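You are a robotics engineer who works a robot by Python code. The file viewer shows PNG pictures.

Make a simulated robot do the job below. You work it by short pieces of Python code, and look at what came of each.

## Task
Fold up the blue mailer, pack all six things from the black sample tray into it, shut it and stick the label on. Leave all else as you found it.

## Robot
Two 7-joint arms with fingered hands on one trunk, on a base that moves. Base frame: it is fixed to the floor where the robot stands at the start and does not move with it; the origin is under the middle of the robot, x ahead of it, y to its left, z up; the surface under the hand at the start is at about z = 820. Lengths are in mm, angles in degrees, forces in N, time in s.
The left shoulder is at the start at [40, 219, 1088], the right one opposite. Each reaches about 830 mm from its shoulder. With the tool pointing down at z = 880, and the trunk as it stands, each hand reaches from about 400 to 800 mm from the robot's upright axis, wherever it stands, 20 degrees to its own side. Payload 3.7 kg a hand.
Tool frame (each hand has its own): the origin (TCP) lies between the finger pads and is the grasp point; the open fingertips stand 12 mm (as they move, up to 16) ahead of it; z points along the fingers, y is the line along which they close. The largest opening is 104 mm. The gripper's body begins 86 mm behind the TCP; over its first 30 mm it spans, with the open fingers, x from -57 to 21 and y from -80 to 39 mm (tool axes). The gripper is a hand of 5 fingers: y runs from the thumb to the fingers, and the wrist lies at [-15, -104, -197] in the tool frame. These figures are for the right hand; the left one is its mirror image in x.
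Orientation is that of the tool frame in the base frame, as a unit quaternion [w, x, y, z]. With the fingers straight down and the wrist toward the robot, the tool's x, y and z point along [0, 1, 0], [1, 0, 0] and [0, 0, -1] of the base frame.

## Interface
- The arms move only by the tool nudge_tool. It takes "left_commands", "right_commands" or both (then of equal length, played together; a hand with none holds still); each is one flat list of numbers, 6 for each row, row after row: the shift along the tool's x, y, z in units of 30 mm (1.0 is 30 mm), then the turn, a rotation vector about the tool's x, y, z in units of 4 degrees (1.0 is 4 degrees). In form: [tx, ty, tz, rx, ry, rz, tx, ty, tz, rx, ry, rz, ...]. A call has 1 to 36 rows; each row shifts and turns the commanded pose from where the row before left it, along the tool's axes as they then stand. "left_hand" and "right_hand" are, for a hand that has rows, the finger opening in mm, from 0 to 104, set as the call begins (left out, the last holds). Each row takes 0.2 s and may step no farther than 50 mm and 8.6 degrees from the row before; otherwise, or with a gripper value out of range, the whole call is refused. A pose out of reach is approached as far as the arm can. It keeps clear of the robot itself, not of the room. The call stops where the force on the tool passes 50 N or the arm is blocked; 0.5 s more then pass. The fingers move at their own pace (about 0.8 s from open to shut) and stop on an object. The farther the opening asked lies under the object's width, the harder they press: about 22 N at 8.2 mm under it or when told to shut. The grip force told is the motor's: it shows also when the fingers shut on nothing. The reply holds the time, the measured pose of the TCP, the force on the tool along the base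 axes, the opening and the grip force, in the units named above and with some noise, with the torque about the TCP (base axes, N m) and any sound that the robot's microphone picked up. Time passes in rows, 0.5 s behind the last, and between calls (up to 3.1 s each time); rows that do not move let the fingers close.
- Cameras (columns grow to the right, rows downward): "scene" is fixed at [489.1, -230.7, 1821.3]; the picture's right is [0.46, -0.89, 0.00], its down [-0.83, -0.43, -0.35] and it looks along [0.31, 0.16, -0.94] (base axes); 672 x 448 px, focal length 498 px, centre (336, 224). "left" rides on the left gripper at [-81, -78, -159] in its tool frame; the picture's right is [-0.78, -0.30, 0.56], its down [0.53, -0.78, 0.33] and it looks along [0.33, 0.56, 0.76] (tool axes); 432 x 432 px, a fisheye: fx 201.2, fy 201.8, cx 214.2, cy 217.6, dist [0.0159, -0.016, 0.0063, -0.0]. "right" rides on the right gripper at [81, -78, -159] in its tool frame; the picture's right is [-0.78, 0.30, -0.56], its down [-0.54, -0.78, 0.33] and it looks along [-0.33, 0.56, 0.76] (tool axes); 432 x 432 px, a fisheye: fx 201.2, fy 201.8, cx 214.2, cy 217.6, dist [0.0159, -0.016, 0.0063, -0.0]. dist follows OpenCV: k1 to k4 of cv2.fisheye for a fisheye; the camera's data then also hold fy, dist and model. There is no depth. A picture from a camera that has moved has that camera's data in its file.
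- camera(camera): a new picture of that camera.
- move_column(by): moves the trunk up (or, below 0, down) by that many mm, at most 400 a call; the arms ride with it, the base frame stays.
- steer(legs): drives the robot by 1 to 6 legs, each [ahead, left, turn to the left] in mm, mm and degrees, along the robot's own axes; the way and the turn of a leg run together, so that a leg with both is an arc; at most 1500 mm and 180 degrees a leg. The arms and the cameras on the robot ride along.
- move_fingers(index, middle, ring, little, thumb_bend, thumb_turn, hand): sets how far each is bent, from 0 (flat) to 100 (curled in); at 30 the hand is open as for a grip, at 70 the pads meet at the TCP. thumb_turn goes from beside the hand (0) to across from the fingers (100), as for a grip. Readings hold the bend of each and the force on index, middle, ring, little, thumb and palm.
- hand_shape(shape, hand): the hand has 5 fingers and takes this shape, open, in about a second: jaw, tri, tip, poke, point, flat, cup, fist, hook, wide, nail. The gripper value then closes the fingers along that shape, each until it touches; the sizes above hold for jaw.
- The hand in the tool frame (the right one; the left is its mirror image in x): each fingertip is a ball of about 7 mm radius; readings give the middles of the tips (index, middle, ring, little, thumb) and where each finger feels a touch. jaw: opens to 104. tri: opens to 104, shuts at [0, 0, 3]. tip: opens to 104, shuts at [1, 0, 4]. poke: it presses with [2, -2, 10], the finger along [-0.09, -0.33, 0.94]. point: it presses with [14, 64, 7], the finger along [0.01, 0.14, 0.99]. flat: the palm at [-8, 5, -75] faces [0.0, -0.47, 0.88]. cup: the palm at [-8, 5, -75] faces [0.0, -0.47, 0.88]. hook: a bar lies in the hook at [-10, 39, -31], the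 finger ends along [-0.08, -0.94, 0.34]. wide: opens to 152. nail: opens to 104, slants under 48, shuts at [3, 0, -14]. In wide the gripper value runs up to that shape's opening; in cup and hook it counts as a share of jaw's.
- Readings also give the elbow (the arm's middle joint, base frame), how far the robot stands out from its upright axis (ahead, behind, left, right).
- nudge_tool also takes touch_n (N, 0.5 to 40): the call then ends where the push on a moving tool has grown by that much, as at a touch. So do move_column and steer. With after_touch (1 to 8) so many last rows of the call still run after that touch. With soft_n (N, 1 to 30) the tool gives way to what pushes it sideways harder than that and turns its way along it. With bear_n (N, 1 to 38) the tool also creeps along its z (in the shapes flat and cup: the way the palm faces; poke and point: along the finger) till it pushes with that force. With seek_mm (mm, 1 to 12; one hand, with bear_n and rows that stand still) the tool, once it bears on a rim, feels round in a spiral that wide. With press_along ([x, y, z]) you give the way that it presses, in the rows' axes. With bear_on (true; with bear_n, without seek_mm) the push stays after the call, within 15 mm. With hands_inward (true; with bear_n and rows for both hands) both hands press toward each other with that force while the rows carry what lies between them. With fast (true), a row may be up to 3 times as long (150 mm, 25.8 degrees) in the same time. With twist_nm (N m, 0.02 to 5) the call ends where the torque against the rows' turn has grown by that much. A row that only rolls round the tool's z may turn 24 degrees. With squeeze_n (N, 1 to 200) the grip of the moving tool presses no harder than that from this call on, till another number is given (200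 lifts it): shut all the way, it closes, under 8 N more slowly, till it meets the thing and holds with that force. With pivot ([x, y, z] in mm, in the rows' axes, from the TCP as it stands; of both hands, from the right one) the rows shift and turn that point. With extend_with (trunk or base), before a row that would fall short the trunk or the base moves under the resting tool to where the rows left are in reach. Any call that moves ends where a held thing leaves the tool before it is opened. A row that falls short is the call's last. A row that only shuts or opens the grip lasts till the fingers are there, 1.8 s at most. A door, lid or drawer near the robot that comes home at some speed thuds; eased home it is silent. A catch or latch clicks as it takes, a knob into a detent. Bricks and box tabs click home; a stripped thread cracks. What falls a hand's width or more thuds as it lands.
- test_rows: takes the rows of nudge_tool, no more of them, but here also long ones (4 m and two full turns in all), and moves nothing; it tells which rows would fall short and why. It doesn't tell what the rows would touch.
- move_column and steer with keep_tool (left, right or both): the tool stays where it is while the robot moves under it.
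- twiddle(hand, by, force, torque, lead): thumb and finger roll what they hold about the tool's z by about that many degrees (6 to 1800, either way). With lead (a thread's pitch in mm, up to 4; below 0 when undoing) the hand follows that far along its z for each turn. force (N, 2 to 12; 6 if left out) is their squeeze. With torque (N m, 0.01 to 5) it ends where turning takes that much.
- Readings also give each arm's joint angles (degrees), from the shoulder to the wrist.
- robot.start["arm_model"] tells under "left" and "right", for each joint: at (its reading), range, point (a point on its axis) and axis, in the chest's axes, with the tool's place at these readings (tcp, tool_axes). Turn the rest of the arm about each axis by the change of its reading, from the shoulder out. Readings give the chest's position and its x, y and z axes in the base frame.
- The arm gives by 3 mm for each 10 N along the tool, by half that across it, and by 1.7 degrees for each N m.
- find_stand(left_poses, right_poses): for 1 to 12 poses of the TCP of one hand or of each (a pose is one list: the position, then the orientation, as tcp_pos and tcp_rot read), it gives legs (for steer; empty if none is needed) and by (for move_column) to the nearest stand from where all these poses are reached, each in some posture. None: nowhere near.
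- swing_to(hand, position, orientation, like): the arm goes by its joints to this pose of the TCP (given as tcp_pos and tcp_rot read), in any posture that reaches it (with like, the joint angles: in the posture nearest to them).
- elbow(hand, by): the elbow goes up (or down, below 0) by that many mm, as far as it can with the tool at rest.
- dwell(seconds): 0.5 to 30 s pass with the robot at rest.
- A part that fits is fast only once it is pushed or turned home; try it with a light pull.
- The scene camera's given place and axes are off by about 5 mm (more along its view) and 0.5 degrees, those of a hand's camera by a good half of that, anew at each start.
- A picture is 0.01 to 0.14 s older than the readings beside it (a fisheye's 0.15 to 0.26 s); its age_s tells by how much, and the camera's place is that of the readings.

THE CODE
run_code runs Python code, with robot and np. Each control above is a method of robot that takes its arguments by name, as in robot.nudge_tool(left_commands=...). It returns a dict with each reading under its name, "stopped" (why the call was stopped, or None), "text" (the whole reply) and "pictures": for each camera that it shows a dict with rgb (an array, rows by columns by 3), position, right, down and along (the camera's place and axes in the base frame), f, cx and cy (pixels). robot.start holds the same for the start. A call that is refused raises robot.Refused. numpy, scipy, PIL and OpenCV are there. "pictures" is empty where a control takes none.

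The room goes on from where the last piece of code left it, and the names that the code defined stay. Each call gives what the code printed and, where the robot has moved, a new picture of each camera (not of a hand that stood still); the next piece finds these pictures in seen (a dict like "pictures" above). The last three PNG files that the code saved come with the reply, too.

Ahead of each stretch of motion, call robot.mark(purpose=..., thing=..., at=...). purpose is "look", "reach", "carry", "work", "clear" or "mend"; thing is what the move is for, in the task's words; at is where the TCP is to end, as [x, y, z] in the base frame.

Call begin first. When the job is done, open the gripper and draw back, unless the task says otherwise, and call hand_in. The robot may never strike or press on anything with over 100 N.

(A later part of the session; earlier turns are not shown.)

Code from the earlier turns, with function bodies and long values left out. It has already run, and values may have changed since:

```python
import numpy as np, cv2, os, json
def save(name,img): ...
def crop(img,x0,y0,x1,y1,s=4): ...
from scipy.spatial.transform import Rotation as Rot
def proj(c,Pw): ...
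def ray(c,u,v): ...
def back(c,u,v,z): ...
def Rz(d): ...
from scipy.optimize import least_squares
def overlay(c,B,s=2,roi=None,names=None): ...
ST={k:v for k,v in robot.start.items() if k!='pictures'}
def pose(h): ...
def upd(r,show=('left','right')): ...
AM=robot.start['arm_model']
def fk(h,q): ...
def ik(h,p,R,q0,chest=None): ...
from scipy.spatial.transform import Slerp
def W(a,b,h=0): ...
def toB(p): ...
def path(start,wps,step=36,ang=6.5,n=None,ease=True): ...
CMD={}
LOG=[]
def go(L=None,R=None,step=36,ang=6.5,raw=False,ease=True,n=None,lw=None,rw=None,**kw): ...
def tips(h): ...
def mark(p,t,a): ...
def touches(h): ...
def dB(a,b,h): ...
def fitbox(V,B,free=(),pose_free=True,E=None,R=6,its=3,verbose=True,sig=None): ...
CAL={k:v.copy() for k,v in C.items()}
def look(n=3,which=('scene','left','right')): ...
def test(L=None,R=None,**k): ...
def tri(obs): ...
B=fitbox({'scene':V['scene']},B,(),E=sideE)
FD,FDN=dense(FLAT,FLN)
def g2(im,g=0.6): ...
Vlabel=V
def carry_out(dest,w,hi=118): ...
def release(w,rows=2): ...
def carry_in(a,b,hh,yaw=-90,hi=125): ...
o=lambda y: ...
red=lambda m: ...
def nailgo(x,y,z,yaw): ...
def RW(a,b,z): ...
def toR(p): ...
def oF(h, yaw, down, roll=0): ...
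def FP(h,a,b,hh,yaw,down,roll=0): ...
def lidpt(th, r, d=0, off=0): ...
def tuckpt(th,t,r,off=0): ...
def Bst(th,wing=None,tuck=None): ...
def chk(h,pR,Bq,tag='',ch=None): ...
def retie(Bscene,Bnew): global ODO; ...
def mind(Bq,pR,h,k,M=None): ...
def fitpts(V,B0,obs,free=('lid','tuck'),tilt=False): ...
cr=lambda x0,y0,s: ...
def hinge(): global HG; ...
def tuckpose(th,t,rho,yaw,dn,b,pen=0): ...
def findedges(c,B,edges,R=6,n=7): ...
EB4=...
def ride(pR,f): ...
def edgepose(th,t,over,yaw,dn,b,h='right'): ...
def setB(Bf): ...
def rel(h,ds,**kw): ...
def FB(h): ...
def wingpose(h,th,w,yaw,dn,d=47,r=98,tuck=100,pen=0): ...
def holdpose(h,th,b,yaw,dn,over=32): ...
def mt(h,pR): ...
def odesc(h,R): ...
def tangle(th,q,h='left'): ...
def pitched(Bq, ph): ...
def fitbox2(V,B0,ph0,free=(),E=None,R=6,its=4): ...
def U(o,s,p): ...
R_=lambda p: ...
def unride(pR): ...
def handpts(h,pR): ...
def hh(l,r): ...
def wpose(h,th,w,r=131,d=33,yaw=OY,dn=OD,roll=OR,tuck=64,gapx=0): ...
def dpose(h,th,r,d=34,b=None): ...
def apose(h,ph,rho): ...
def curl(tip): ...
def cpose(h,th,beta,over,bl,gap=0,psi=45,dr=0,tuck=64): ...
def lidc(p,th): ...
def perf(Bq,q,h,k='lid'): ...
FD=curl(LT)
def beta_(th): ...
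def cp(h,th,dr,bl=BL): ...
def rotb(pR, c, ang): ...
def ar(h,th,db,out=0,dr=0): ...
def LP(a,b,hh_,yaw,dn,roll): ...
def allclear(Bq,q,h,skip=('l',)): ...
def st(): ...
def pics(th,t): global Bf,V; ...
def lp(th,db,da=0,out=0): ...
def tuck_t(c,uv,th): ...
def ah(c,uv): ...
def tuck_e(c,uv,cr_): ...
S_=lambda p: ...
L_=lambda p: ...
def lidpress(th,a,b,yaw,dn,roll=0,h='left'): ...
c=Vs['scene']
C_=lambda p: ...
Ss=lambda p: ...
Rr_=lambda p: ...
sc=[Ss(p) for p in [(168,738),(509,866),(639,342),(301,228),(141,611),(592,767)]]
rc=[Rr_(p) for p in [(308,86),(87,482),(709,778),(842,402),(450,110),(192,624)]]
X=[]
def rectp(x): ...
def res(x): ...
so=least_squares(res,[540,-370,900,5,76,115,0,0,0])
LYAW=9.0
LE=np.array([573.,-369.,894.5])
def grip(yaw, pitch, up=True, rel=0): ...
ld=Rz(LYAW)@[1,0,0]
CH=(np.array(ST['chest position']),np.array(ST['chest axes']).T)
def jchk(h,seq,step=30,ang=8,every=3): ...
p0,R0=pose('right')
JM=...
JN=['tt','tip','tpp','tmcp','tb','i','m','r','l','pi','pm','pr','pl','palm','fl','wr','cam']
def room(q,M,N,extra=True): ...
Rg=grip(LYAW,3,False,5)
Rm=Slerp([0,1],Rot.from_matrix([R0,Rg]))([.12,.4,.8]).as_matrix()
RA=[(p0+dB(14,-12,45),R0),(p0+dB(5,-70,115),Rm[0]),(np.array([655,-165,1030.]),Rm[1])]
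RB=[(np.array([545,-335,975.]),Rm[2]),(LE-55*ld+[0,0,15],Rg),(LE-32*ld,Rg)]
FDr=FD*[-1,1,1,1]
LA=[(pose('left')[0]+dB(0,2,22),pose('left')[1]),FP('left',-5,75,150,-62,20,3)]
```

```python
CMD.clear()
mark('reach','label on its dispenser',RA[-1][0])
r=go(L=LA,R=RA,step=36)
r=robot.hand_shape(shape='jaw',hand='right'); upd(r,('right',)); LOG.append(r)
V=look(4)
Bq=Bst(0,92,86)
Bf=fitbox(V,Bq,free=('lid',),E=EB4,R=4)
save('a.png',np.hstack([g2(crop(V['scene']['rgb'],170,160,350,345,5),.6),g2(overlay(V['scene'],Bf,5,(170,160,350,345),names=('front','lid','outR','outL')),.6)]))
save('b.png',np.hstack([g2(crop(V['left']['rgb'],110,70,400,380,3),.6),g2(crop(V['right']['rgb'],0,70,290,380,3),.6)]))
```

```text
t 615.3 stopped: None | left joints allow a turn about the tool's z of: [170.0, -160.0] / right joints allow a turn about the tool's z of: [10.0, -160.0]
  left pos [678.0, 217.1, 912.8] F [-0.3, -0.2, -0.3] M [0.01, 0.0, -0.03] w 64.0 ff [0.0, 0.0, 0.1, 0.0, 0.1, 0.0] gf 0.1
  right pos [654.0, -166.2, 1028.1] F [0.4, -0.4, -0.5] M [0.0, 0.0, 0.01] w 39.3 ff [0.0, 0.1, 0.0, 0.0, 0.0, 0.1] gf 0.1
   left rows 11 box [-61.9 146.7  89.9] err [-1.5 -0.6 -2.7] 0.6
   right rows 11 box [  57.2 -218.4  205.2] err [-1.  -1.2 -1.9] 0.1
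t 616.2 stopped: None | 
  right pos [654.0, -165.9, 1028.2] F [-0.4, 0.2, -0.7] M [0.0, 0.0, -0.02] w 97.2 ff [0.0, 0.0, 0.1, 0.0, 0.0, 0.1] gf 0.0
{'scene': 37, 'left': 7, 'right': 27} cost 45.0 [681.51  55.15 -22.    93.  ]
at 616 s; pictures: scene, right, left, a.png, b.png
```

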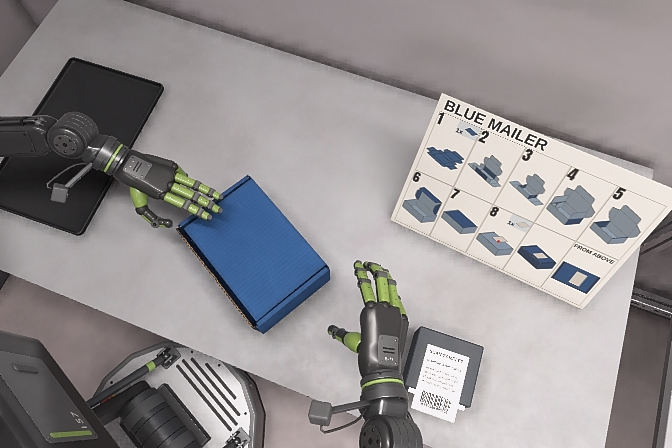

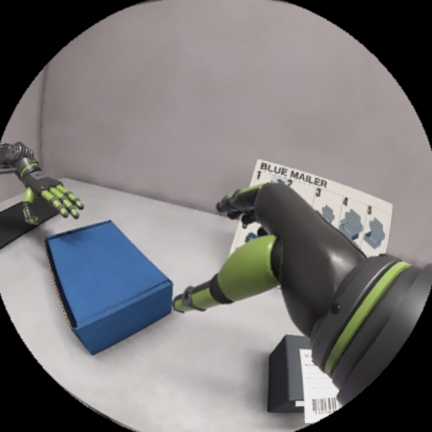

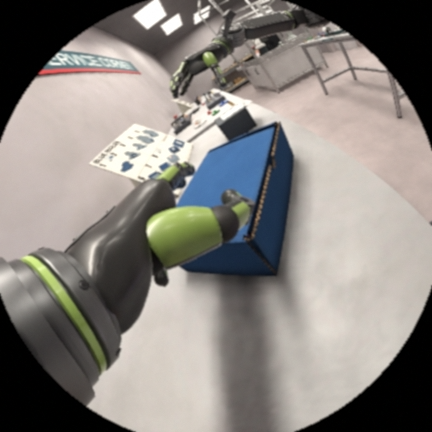

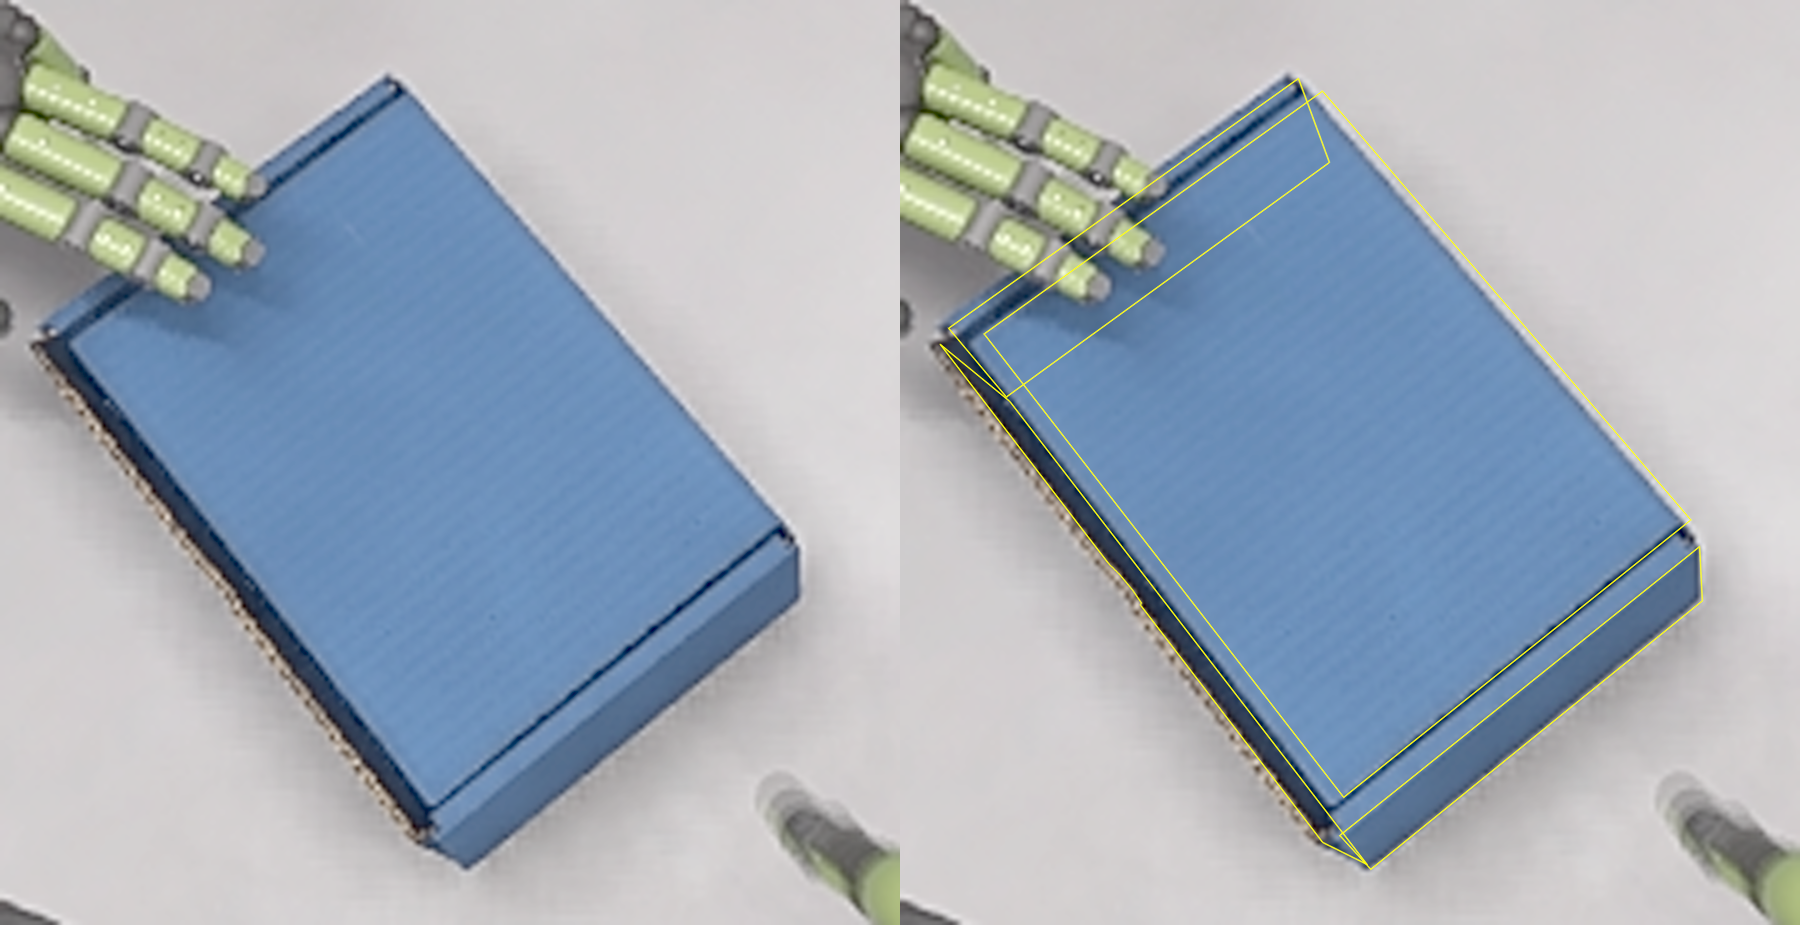

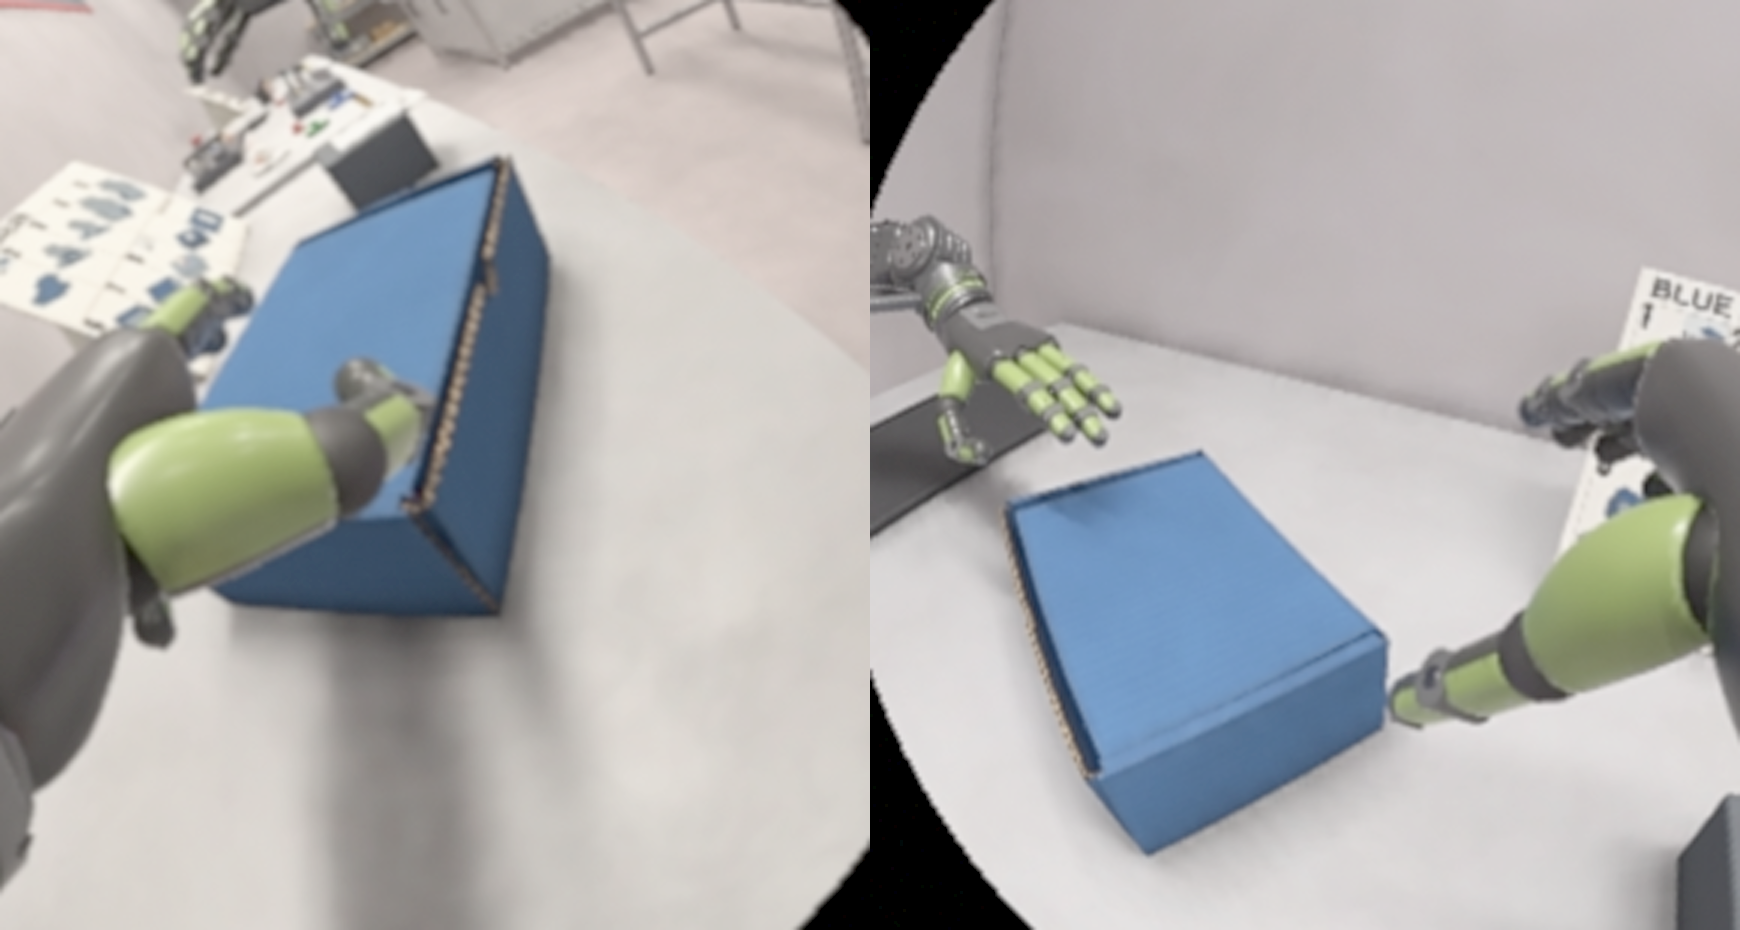

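```python
B.update(x=680.5,y=56,yaw=-22.0); Vmid=V
mark('reach','label on its dispenser',RB[-1][0])
r=go(R=RB,step=36,rw=30)
print(ST['right_fingertips'],ST['right_joint angles'],ST['right_elbow'])
V=look(6)
Pl=np.array([[0,38,0],[0,-38,0],[114,-38,0],[114,38,0]])@Rz(LYAW).T+LE
def drawl(c,Pl,roi,s,extra=None):
    x0,y0,x1,y1=roi; im=g2(crop(c['rgb'],*roi,s),.8); pp=np.vstack([np.linspace(Pl[i],Pl[(i+1)%4],8) for i in range(4)]); uv=(proj(c,pp)-[x0,y0]+.5)*s-.5
    cv2.polylines(im,[np.int32(uv*16)],True,(255,0,0),1,cv2.LINE_AA,4)
    if extra is not None:
        for u in (proj(c,extra)-[x0,y0]+.5)*s-.5: cv2.drawMarker(im,(int(u[0]),int(u[1])),(0,255,255),cv2.MARKER_CROSS,14,1)
    return im
save('a.png',drawl(V['scene'],Pl,(370,310,500,448),7,tips('right')))
save('b.png',np.hstack([drawl(V['right'],Pl,(110,120,310,320),5,tips('right')),g2(crop(V['right']['rgb'],110,120,310,320,5),.8)]))
```

```text
t 620.1 stopped: None | right joints allow a turn about the tool's z of: [120.0, -100.0]
  right pos [542.2, -371.4, 893.0] F [0.4, 0.1, 0.3] M [-0.01, 0.02, 0.05] w 30.3 ff [0.1, 0.0, 0.1, 0.1, 0.0, 0.1] gf 0.0
   right rows 12 box [  31.9 -448.1   70.1] err [ 0.8  2.6 -1.5] 0.3
[[5.6, 21.9, 4.3], [-10.8, 22.2, 3.9], [-27.3, 23.5, -0.6], [-43.0, 25.3, -11.9], [-0.6, -22.3, 3.5]] [5.3, 24.2, 36.1, 72.3, 141.5, -73.6, -99.4] [195.1, -185.0, 809.4]
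at 620 s; pictures: scene, right, a.png, b.png
```

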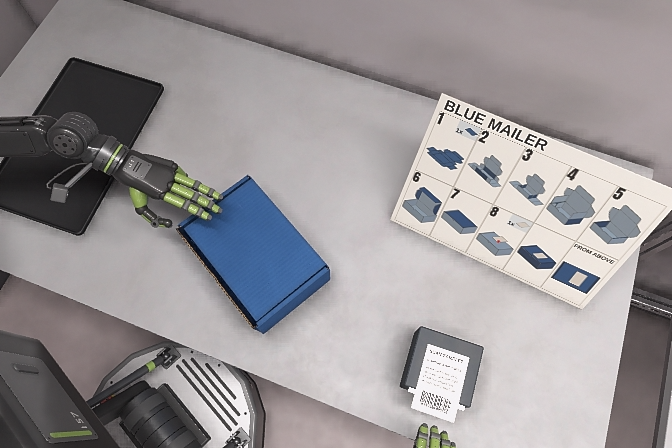

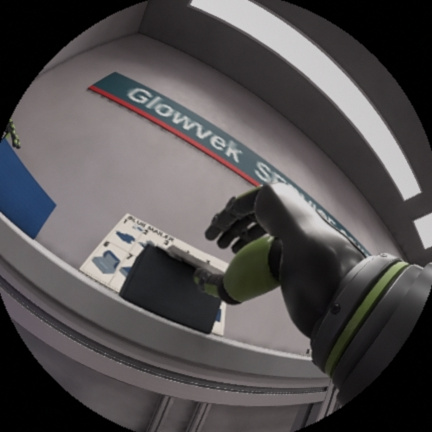

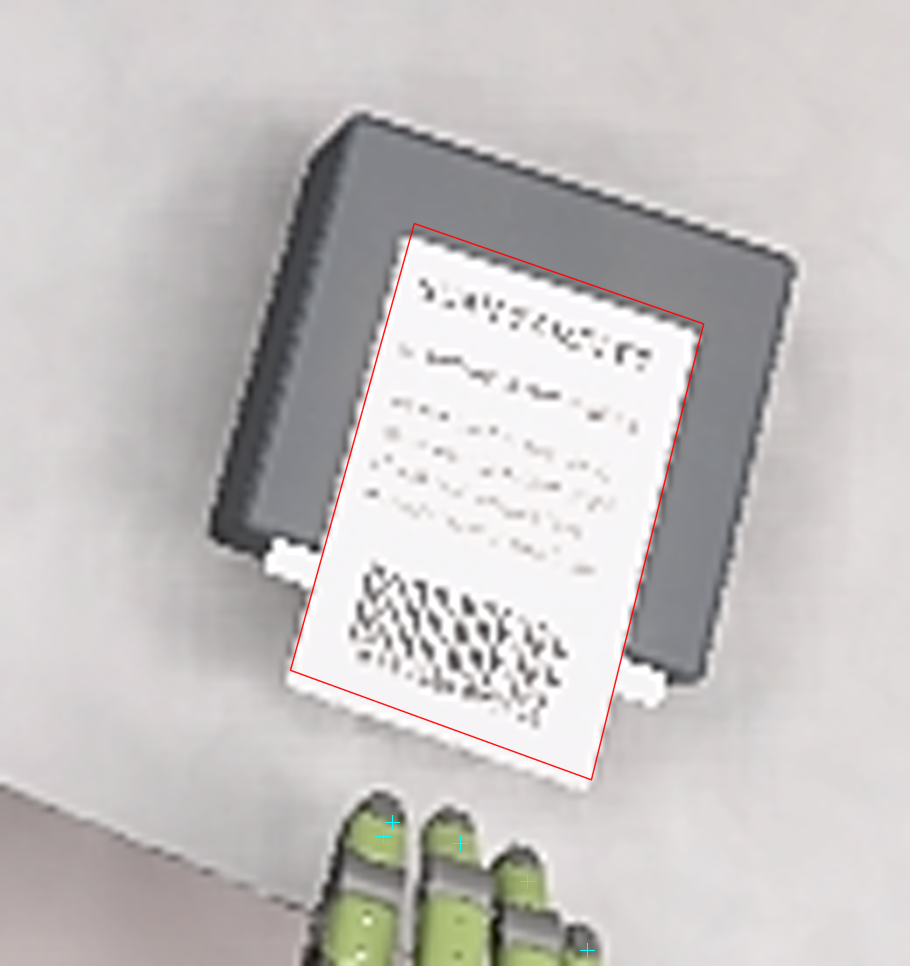

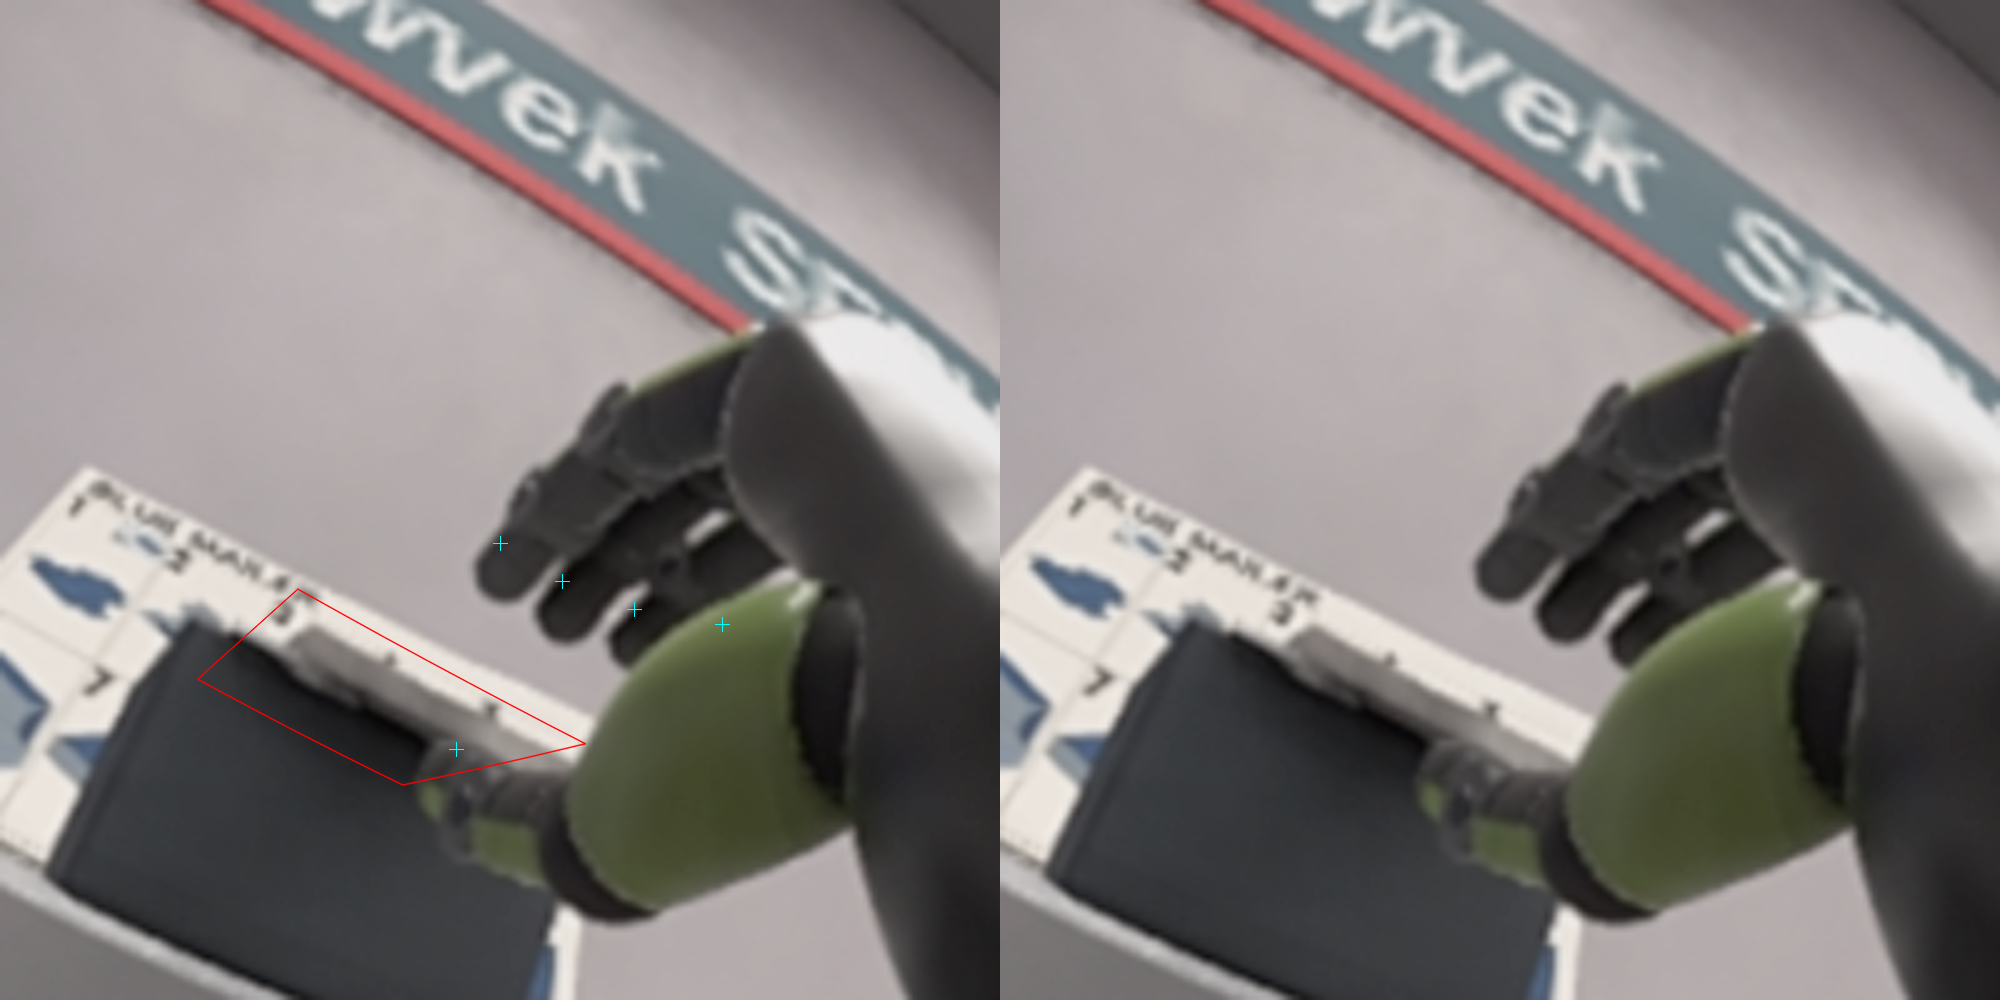

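```python
Rr_=lambda p:U((110,120),5,p); Sa=lambda p:U((370,310),7,p)
for nm,a,b in [('label near-left',(286,684),(311,622)),('disp top FL',(247,524),(190,618)),('disp bottom FL',(212,536),(46,874)),('bar near-left',(265,571),(237,630))]:
    x,e=tri([(V['scene'],*Sa(a)),(V['right'],*Rr_(b))]); print(nm,np.round(x,1),e)
print('tips',np.round(tips('right'),1))
for nm,b in [('index',(503,573)),('middle',(565,613)),('thumb',(443,765))]:
    i={'index':0,'middle':1,'thumb':4}[nm]; d=ray(V['right'],*Rr_(b)); o=V['right']['position']; t=tips('right')[i]; x=o+d*((t-o)@d); print(nm,np.round(pose('right')[1].T@(x-t),1))
print(CAL['right'])
save('a.png',g2(crop(V['right']['rgb'],130,225,240,300,12),.55))
save('b.png',np.hstack([drawl(Vmid['right'],Pl,(250,320,370,432),8)]))
```

```text
label near-left [ 564.  -334.9  887.8] [1.3, 2.1]
disp top FL [ 594.  -309.8  886. ] [0.9, 1.3]
disp bottom FL [ 593.8 -307.6  818.3] [0.0, 0.1]
bar near-left [ 585.9 -320.   885.9] [1.7, 2.6]
tips [[ 546.1 -364.8  914.7]
 [ 549.6 -380.9  914.9]
 [ 549.3 -398.   916.3]
 [ 542.2 -415.9  918.5]
 [ 544.7 -371.2  870.6]]
index [-3.5 -4.8  1.3]
middle [-3.7 -5.4  1.2]
thumb [ 0.7 -3.4  1.5]
[-0.14  2.93 -0.36 -0.13  0.29 -0.03]
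at 620 s; pictures: a.png, b.png
```

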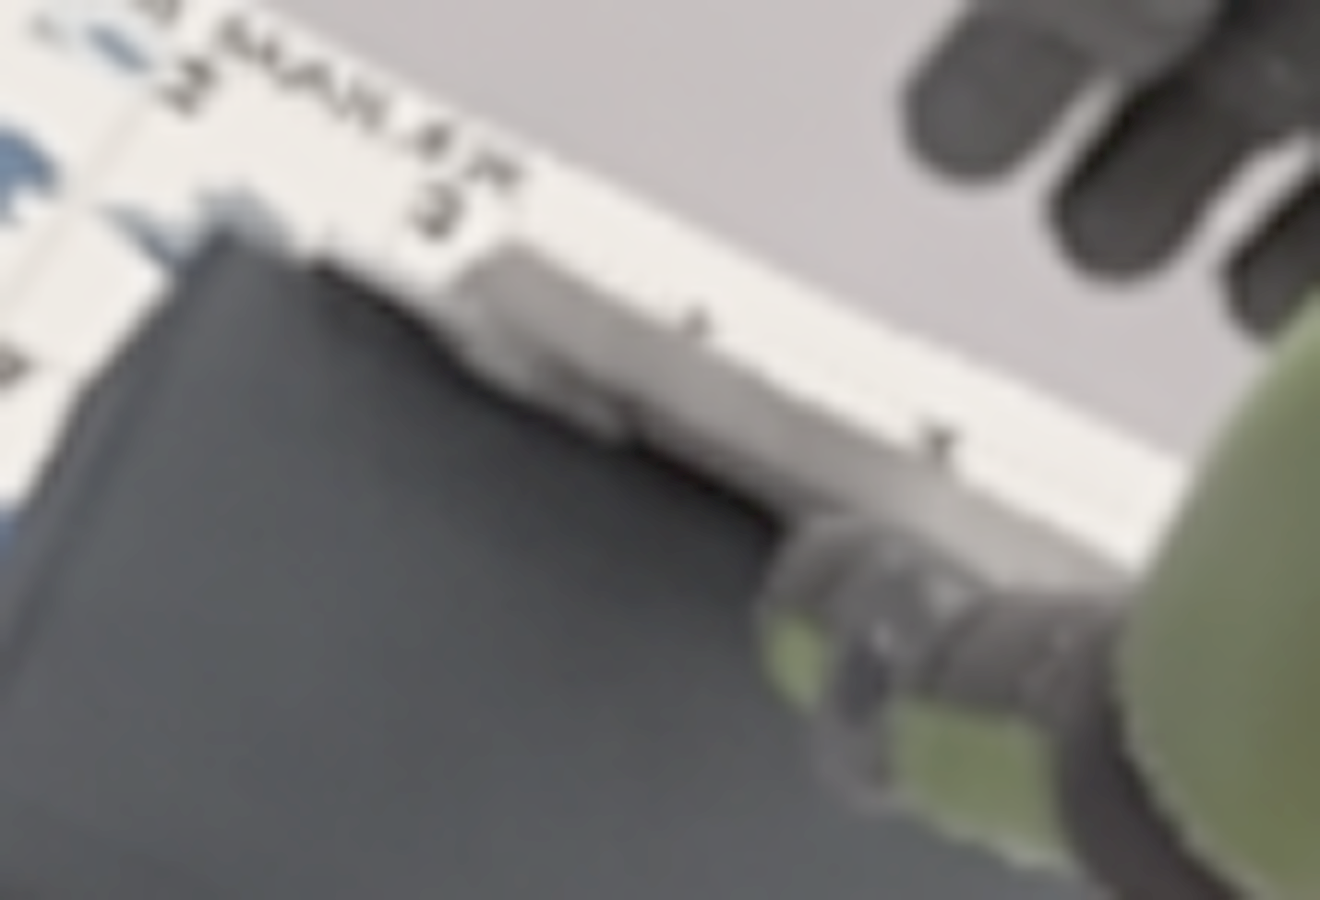

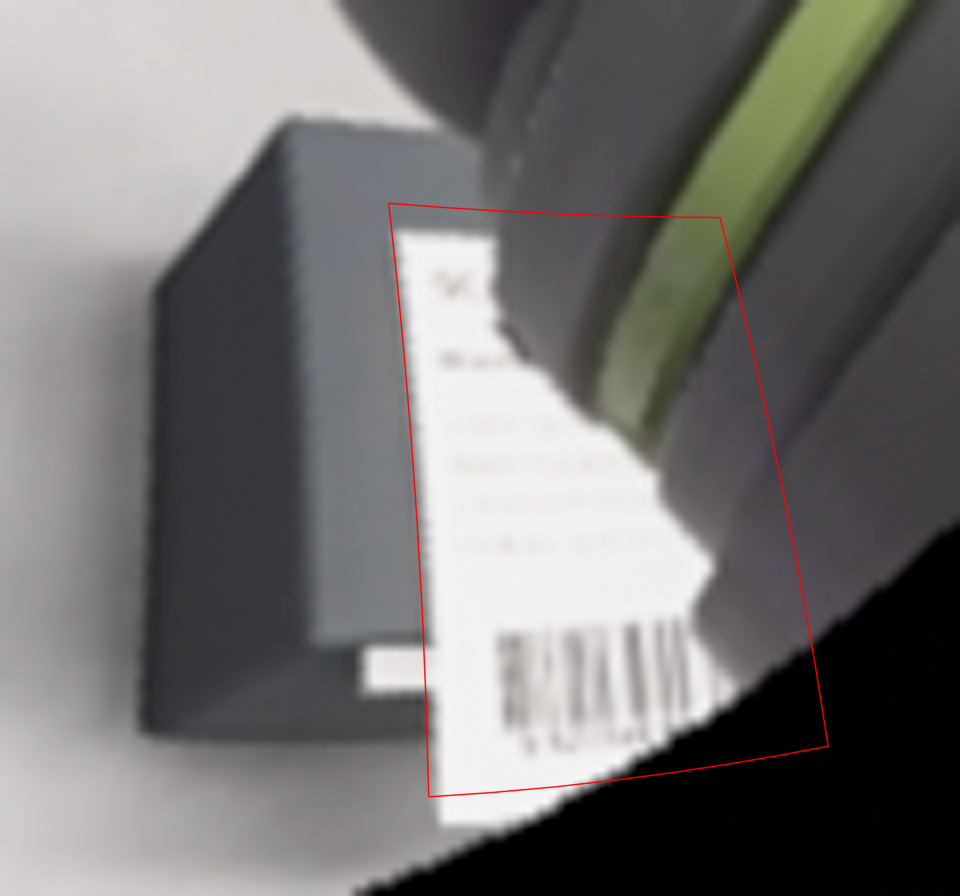

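```python
import inspect
C=look(3)
from PIL import Image
Image.fromarray(g2(crop(C['right']['rgb'],0,0,432,432,2),.8)).save('r.png')
Image.fromarray(g2(crop(C['scene']['rgb'],0,0,672,448,2),.8)).save('s.png')
Image.fromarray(g2(crop(C['left']['rgb'],0,0,432,432,2),.8)).save('l.png')
print(pose('right')[0], np.round(tips('right'),1))
print(CMD.keys())
```

```text
[ 542.2 -371.4  893. ] [[ 546.1 -364.8  914.7]
 [ 549.6 -380.9  914.9]
 [ 549.3 -398.   916.3]
 [ 542.2 -415.9  918.5]
 [ 544.7 -371.2  870.6]]
dict_keys(['left', 'right'])
at 620 s; pictures: r.png, s.png, l.png
```

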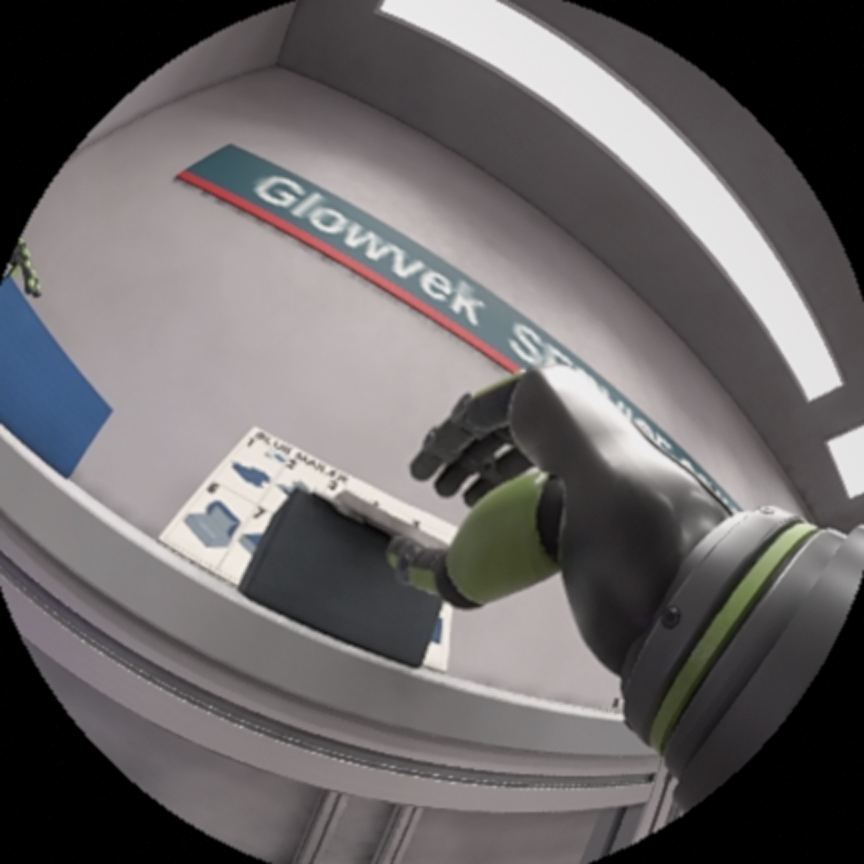

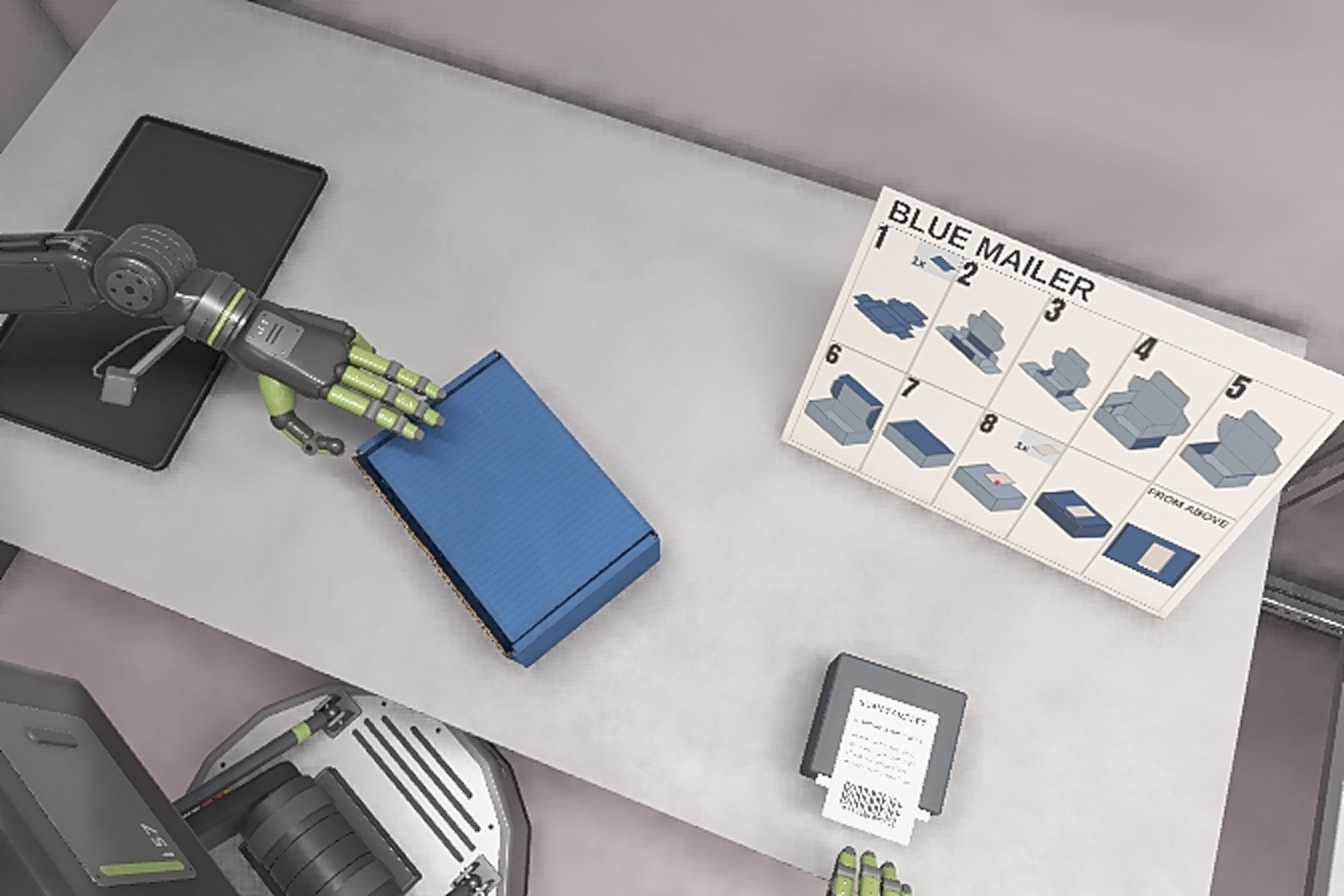

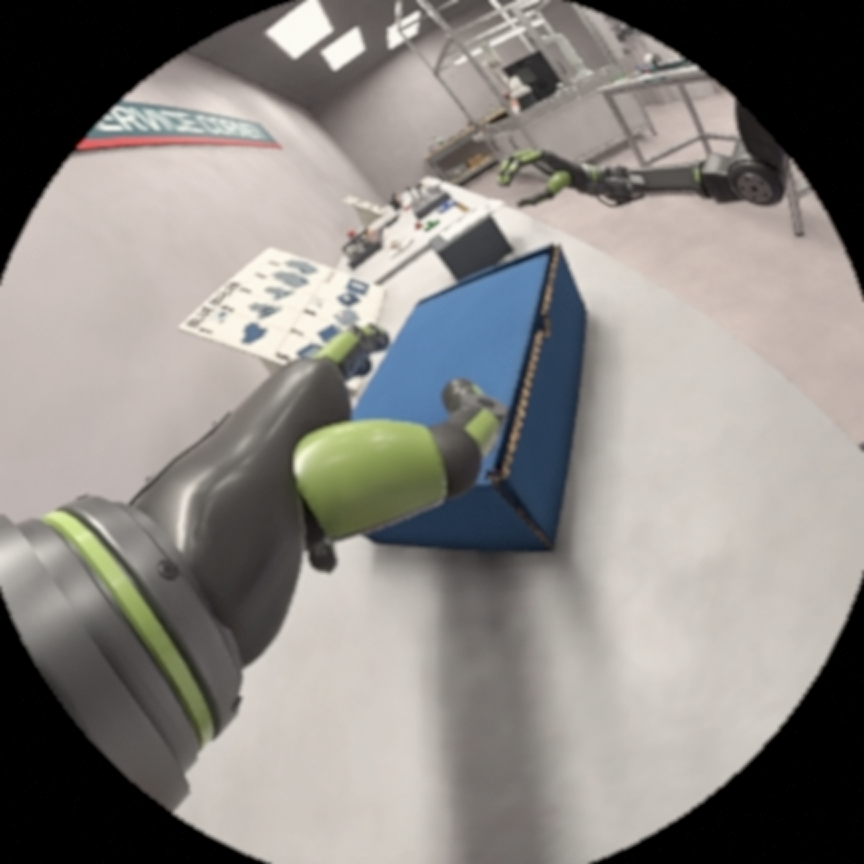

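```python
LE=np.array([569.5,-371,891.])
tg=LE+8.5*ld
print(room((tg,Rg),JM,JN))
mark('reach','label',tg)
r=go(R=[(tg,Rg)],step=14,touch_n=3)
print(r['stopped'],FB('right'),np.round(tips('right'),1))
C=look(2)
c=C['right']; u=proj(c,np.array([tg]))[0]; print(u)
Image.fromarray(g2(crop(c['rgb'],int(u[0]-70),int(u[1]-60),int(u[0]+70),int(u[1]+60),7),.8)).save('r.png')
c=C['scene']; u=proj(c,np.array([tg]))[0]
Image.fromarray(g2(crop(c['rgb'],int(u[0]-60),int(u[1]-100),int(u[0]+60),448,7),.8)).save('s.png')
c=C['left']; u=proj(c,np.array([tg]))[0]
Image.fromarray(g2(crop(c['rgb'],int(u[0]-45),int(u[1]-35),int(u[0]+45),int(u[1]+35),10),.8)).save('l.png')
```

```text
table:tmcp8 disp:tt14 bar:m12
t 622.1 stopped: None | right joints allow a turn about the tool's z of: [120.0, -90.0]
  right pos [577.4, -369.3, 888.1] F [1.2, 0.4, 0.4] M [-0.02, -0.03, 0.01] w 30.3 ff [0.0, 0.0, 0.0, 0.0, 0.0, 0.1] gf 0.0
   right rows 4 box [  63.7 -433.    65.2] err [-0.5  0.4 -2.9] 0.2
None [1.  0.8 0.4] [[ 581.4 -362.7  909.8]
 [ 584.9 -378.8  910. ]
 [ 584.6 -395.8  911.4]
 [ 577.5 -413.8  913.6]
 [ 579.8 -369.1  865.6]]
[212.69 247.38]
at 622 s; pictures: scene, right, r.png, s.png, l.png
```

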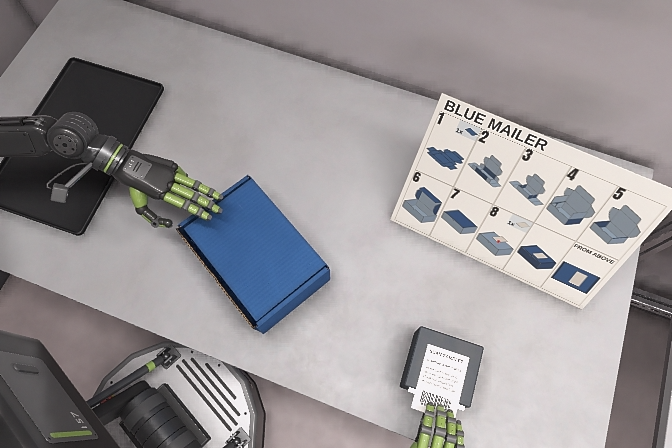

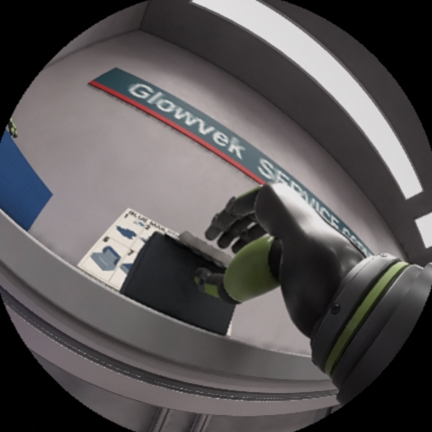

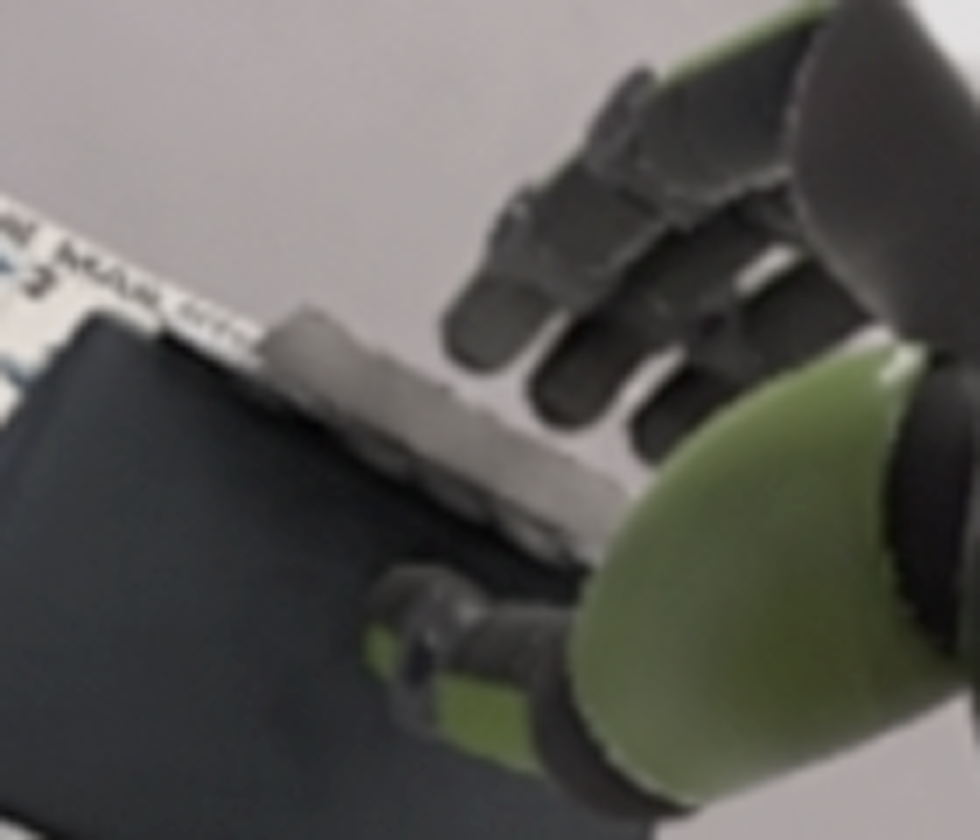

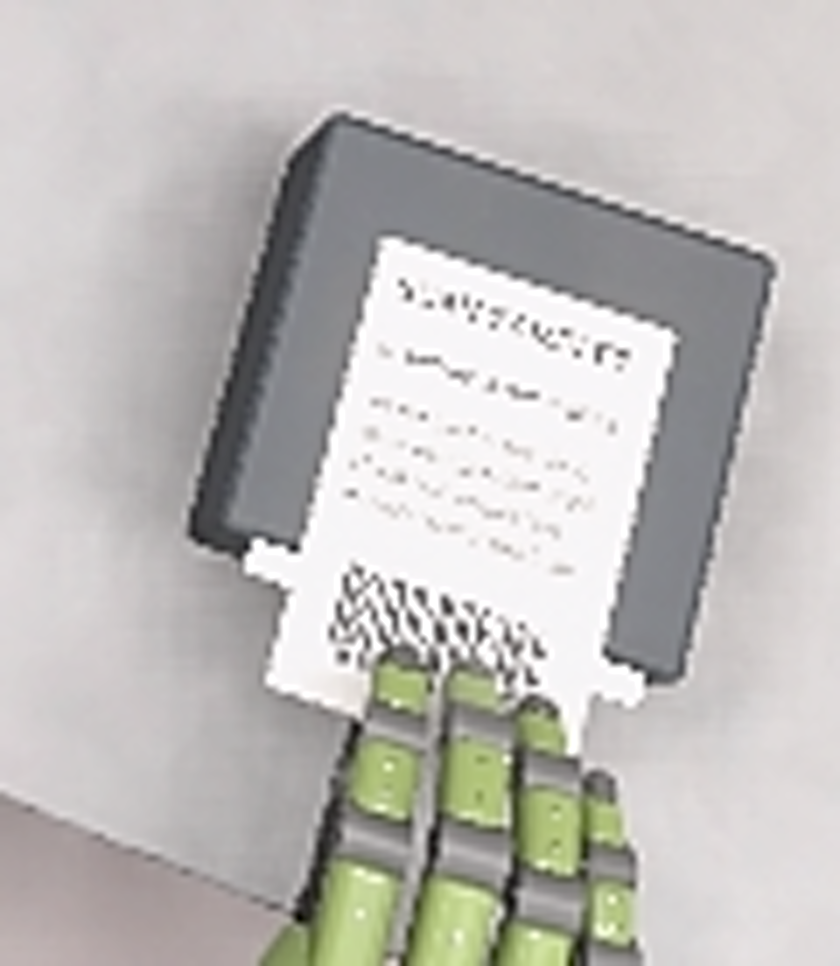

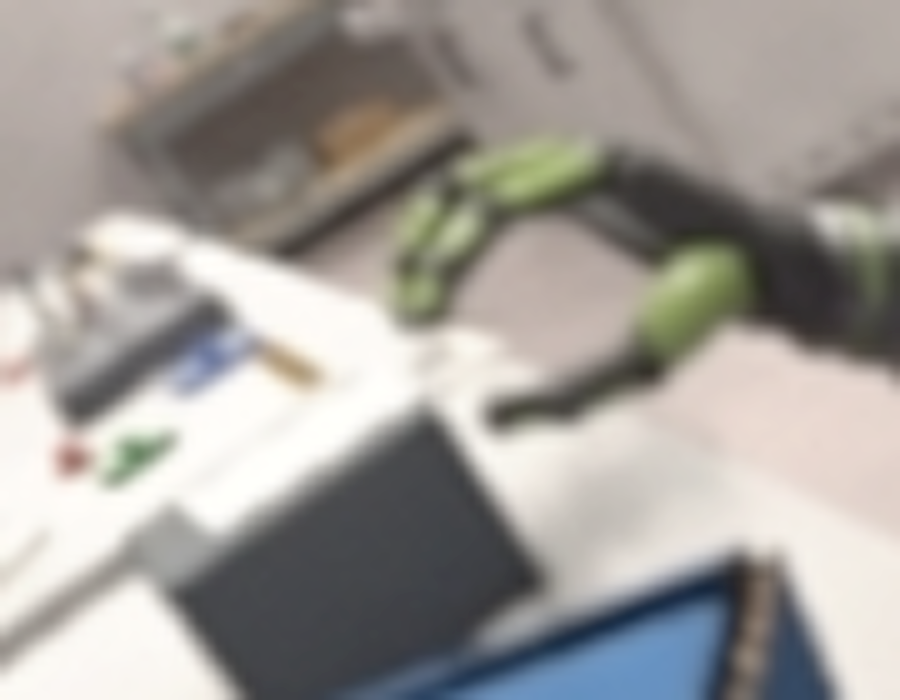

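```python
c=C['right']; u0=(int(212.69-70),int(247.38-60))
def U2(x,y): return (u0[0]+(x+.5)/7-.5,u0[1]+(y+.5)/7-.5)
lat=np.array([-ld[1],ld[0],0])
def onplane(c,uv,p0,n):
    d=ray(c,*uv); o=np.array(c['position']); 
    d=d[1] if isinstance(d,tuple) else d
    return o+d*((p0-o)@n)/(d@n)
for px in [(310,310),(460,392),(625,490)]:
    print(np.round(onplane(c,U2(*px),LE,ld),1))
print('tips seen', np.round((proj(c,tips('right'))-u0+.5)*7-.5))
cs=C['scene']; us=proj(cs,np.array([tg]))[0]; s0=(int(us[0]-60),int(us[1]-100))
for px in [(266,682),(578,765),(382,238),(677,332)]:
    print(np.round(back(cs,s0[0]+(px[0]+.5)/7-.5,s0[1]+(px[1]+.5)/7-.5,891),1))
print('tips scene', np.round((proj(cs,tips('right'))-s0+.5)*7-.5))
```

```text
[ 564.4 -338.8  888.3]
[ 567.9 -361.2  888.7]
[ 572.2 -388.2  887.9]
tips seen [[489. 300.]
 [576. 354.]
 [678. 393.]
 [802. 415.]
 [428. 593.]]
[ 564.4 -332.4  891. ]
[ 583.2 -407.7  891. ]
[ 675.6 -313.1  891. ]
[ 689.7 -389.   891. ]
tips scene [[421. 679.]
 [488. 698.]
 [554. 735.]
 [613. 802.]
 [410. 699.]]
at 622 s; pictures: none, as the robot has not moved
```

```python
mark('work','label',tg)
p,R=CMD['right']
v=R.T@np.array([0,0,3.3])/30
r=robot.nudge_tool(right_commands=[float(x) for x in v]+[0,0,0]+[0]*6*4,right_hand=0,squeeze_n=12); upd(r,('right',)); LOG.append(r); touches('right')
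CMD['right']=(p+[0,0,3.3],R)
print(np.round(tips('right'),1),FB('right'))
print(r['text'][-900:])
C=look(2)
c=C['right']; u=proj(c,np.array([tg]))[0]
Image.fromarray(g2(crop(c['rgb'],int(u[0]-70),int(u[1]-60),int(u[0]+70),int(u[1]+60),7),.8)).save('r.png')
c=C['scene']; u=proj(c,np.array([tg]))[0]
Image.fromarray(g2(crop(c['rgb'],int(u[0]-60),int(u[1]-100),int(u[0]+60),448,7),.8)).save('s.png')
```

```text
t 623.5 stopped: None | right joints allow a turn about the tool's z of: [120.0, -100.0]
  right pos [577.2, -371.1, 893.4] F [-1.0, -0.1, 2.1] M [-0.01, 0.03, -0.03] w 1.4 ff [2.0, 0.0, 0.2, 0.5, 0.1, 0.0] gf 0.0
   right_touch: [[6.3, 1.9, 5.7], -, -, [-40.0, 1.2, -9.5], -]
    finger 0 box [  65.2 -426.2   72.1]
    finger 3 box [  80.1 -472.6   71.9]
[[ 580.9 -364.8  900.7]
 [ 584.8 -380.8  903.2]
 [ 585.7 -397.9  902.2]
 [ 576.1 -414.7  899.5]
 [ 579.8 -370.7  884.3]] [-0.9 -0.5  2.1]
2, 0.448, 0.57, 0.544]
right_wrist_force: [-1.0, -0.1, 2.1]
right_mean force: [-0.3, -0.15, 1.0]
right_moment: [-0.01, 0.03, -0.03]
right_grip_width: 1.4
right_finger_force: 0.0
right_shape: jaw
right_bend: [68.0, 68.0, 69.0, 71.0, 69.0, 100.0]
right_finger forces: [2.0, 0.0, 0.2, 0.5, 0.1, 0.0]
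right_fingertips: [[5.3, 7.5, 4.7], [-11.2, 10.1, 4.5], [-28.0, 9.1, 1.3], [-42.0, 5.8, -11.9], [-0.3, -9.0, 3.1]]
right_touch: [[6.3, 1.9, 5.7], -, -, [-40.0, 1.2, -9.5], -]
right_joint angles: [10.4, 23.3, 33.1, 69.3, 138.8, -72.0, -100.7]
right_elbow: [222.2, -187.5, 812.2]
right joints allow a turn about the tool's z of: [120.0, -100.0]
trunk travel left (down, up): [-328.0, 143.0]
robot x, y, heading: [223.6, 180.8, -18.0]
stands out: [530.0, 385.0, 589.0, 597.0]
chest position: [226.6, 181.9, 1090.7]
chest axes: [[0.9524, -0.3049, -0.0004], [0.3049, 0.9524, -0.0001], [0.0004, -0.0001, 1.0]]
at 623 s; pictures: scene, right, r.png, s.png
```

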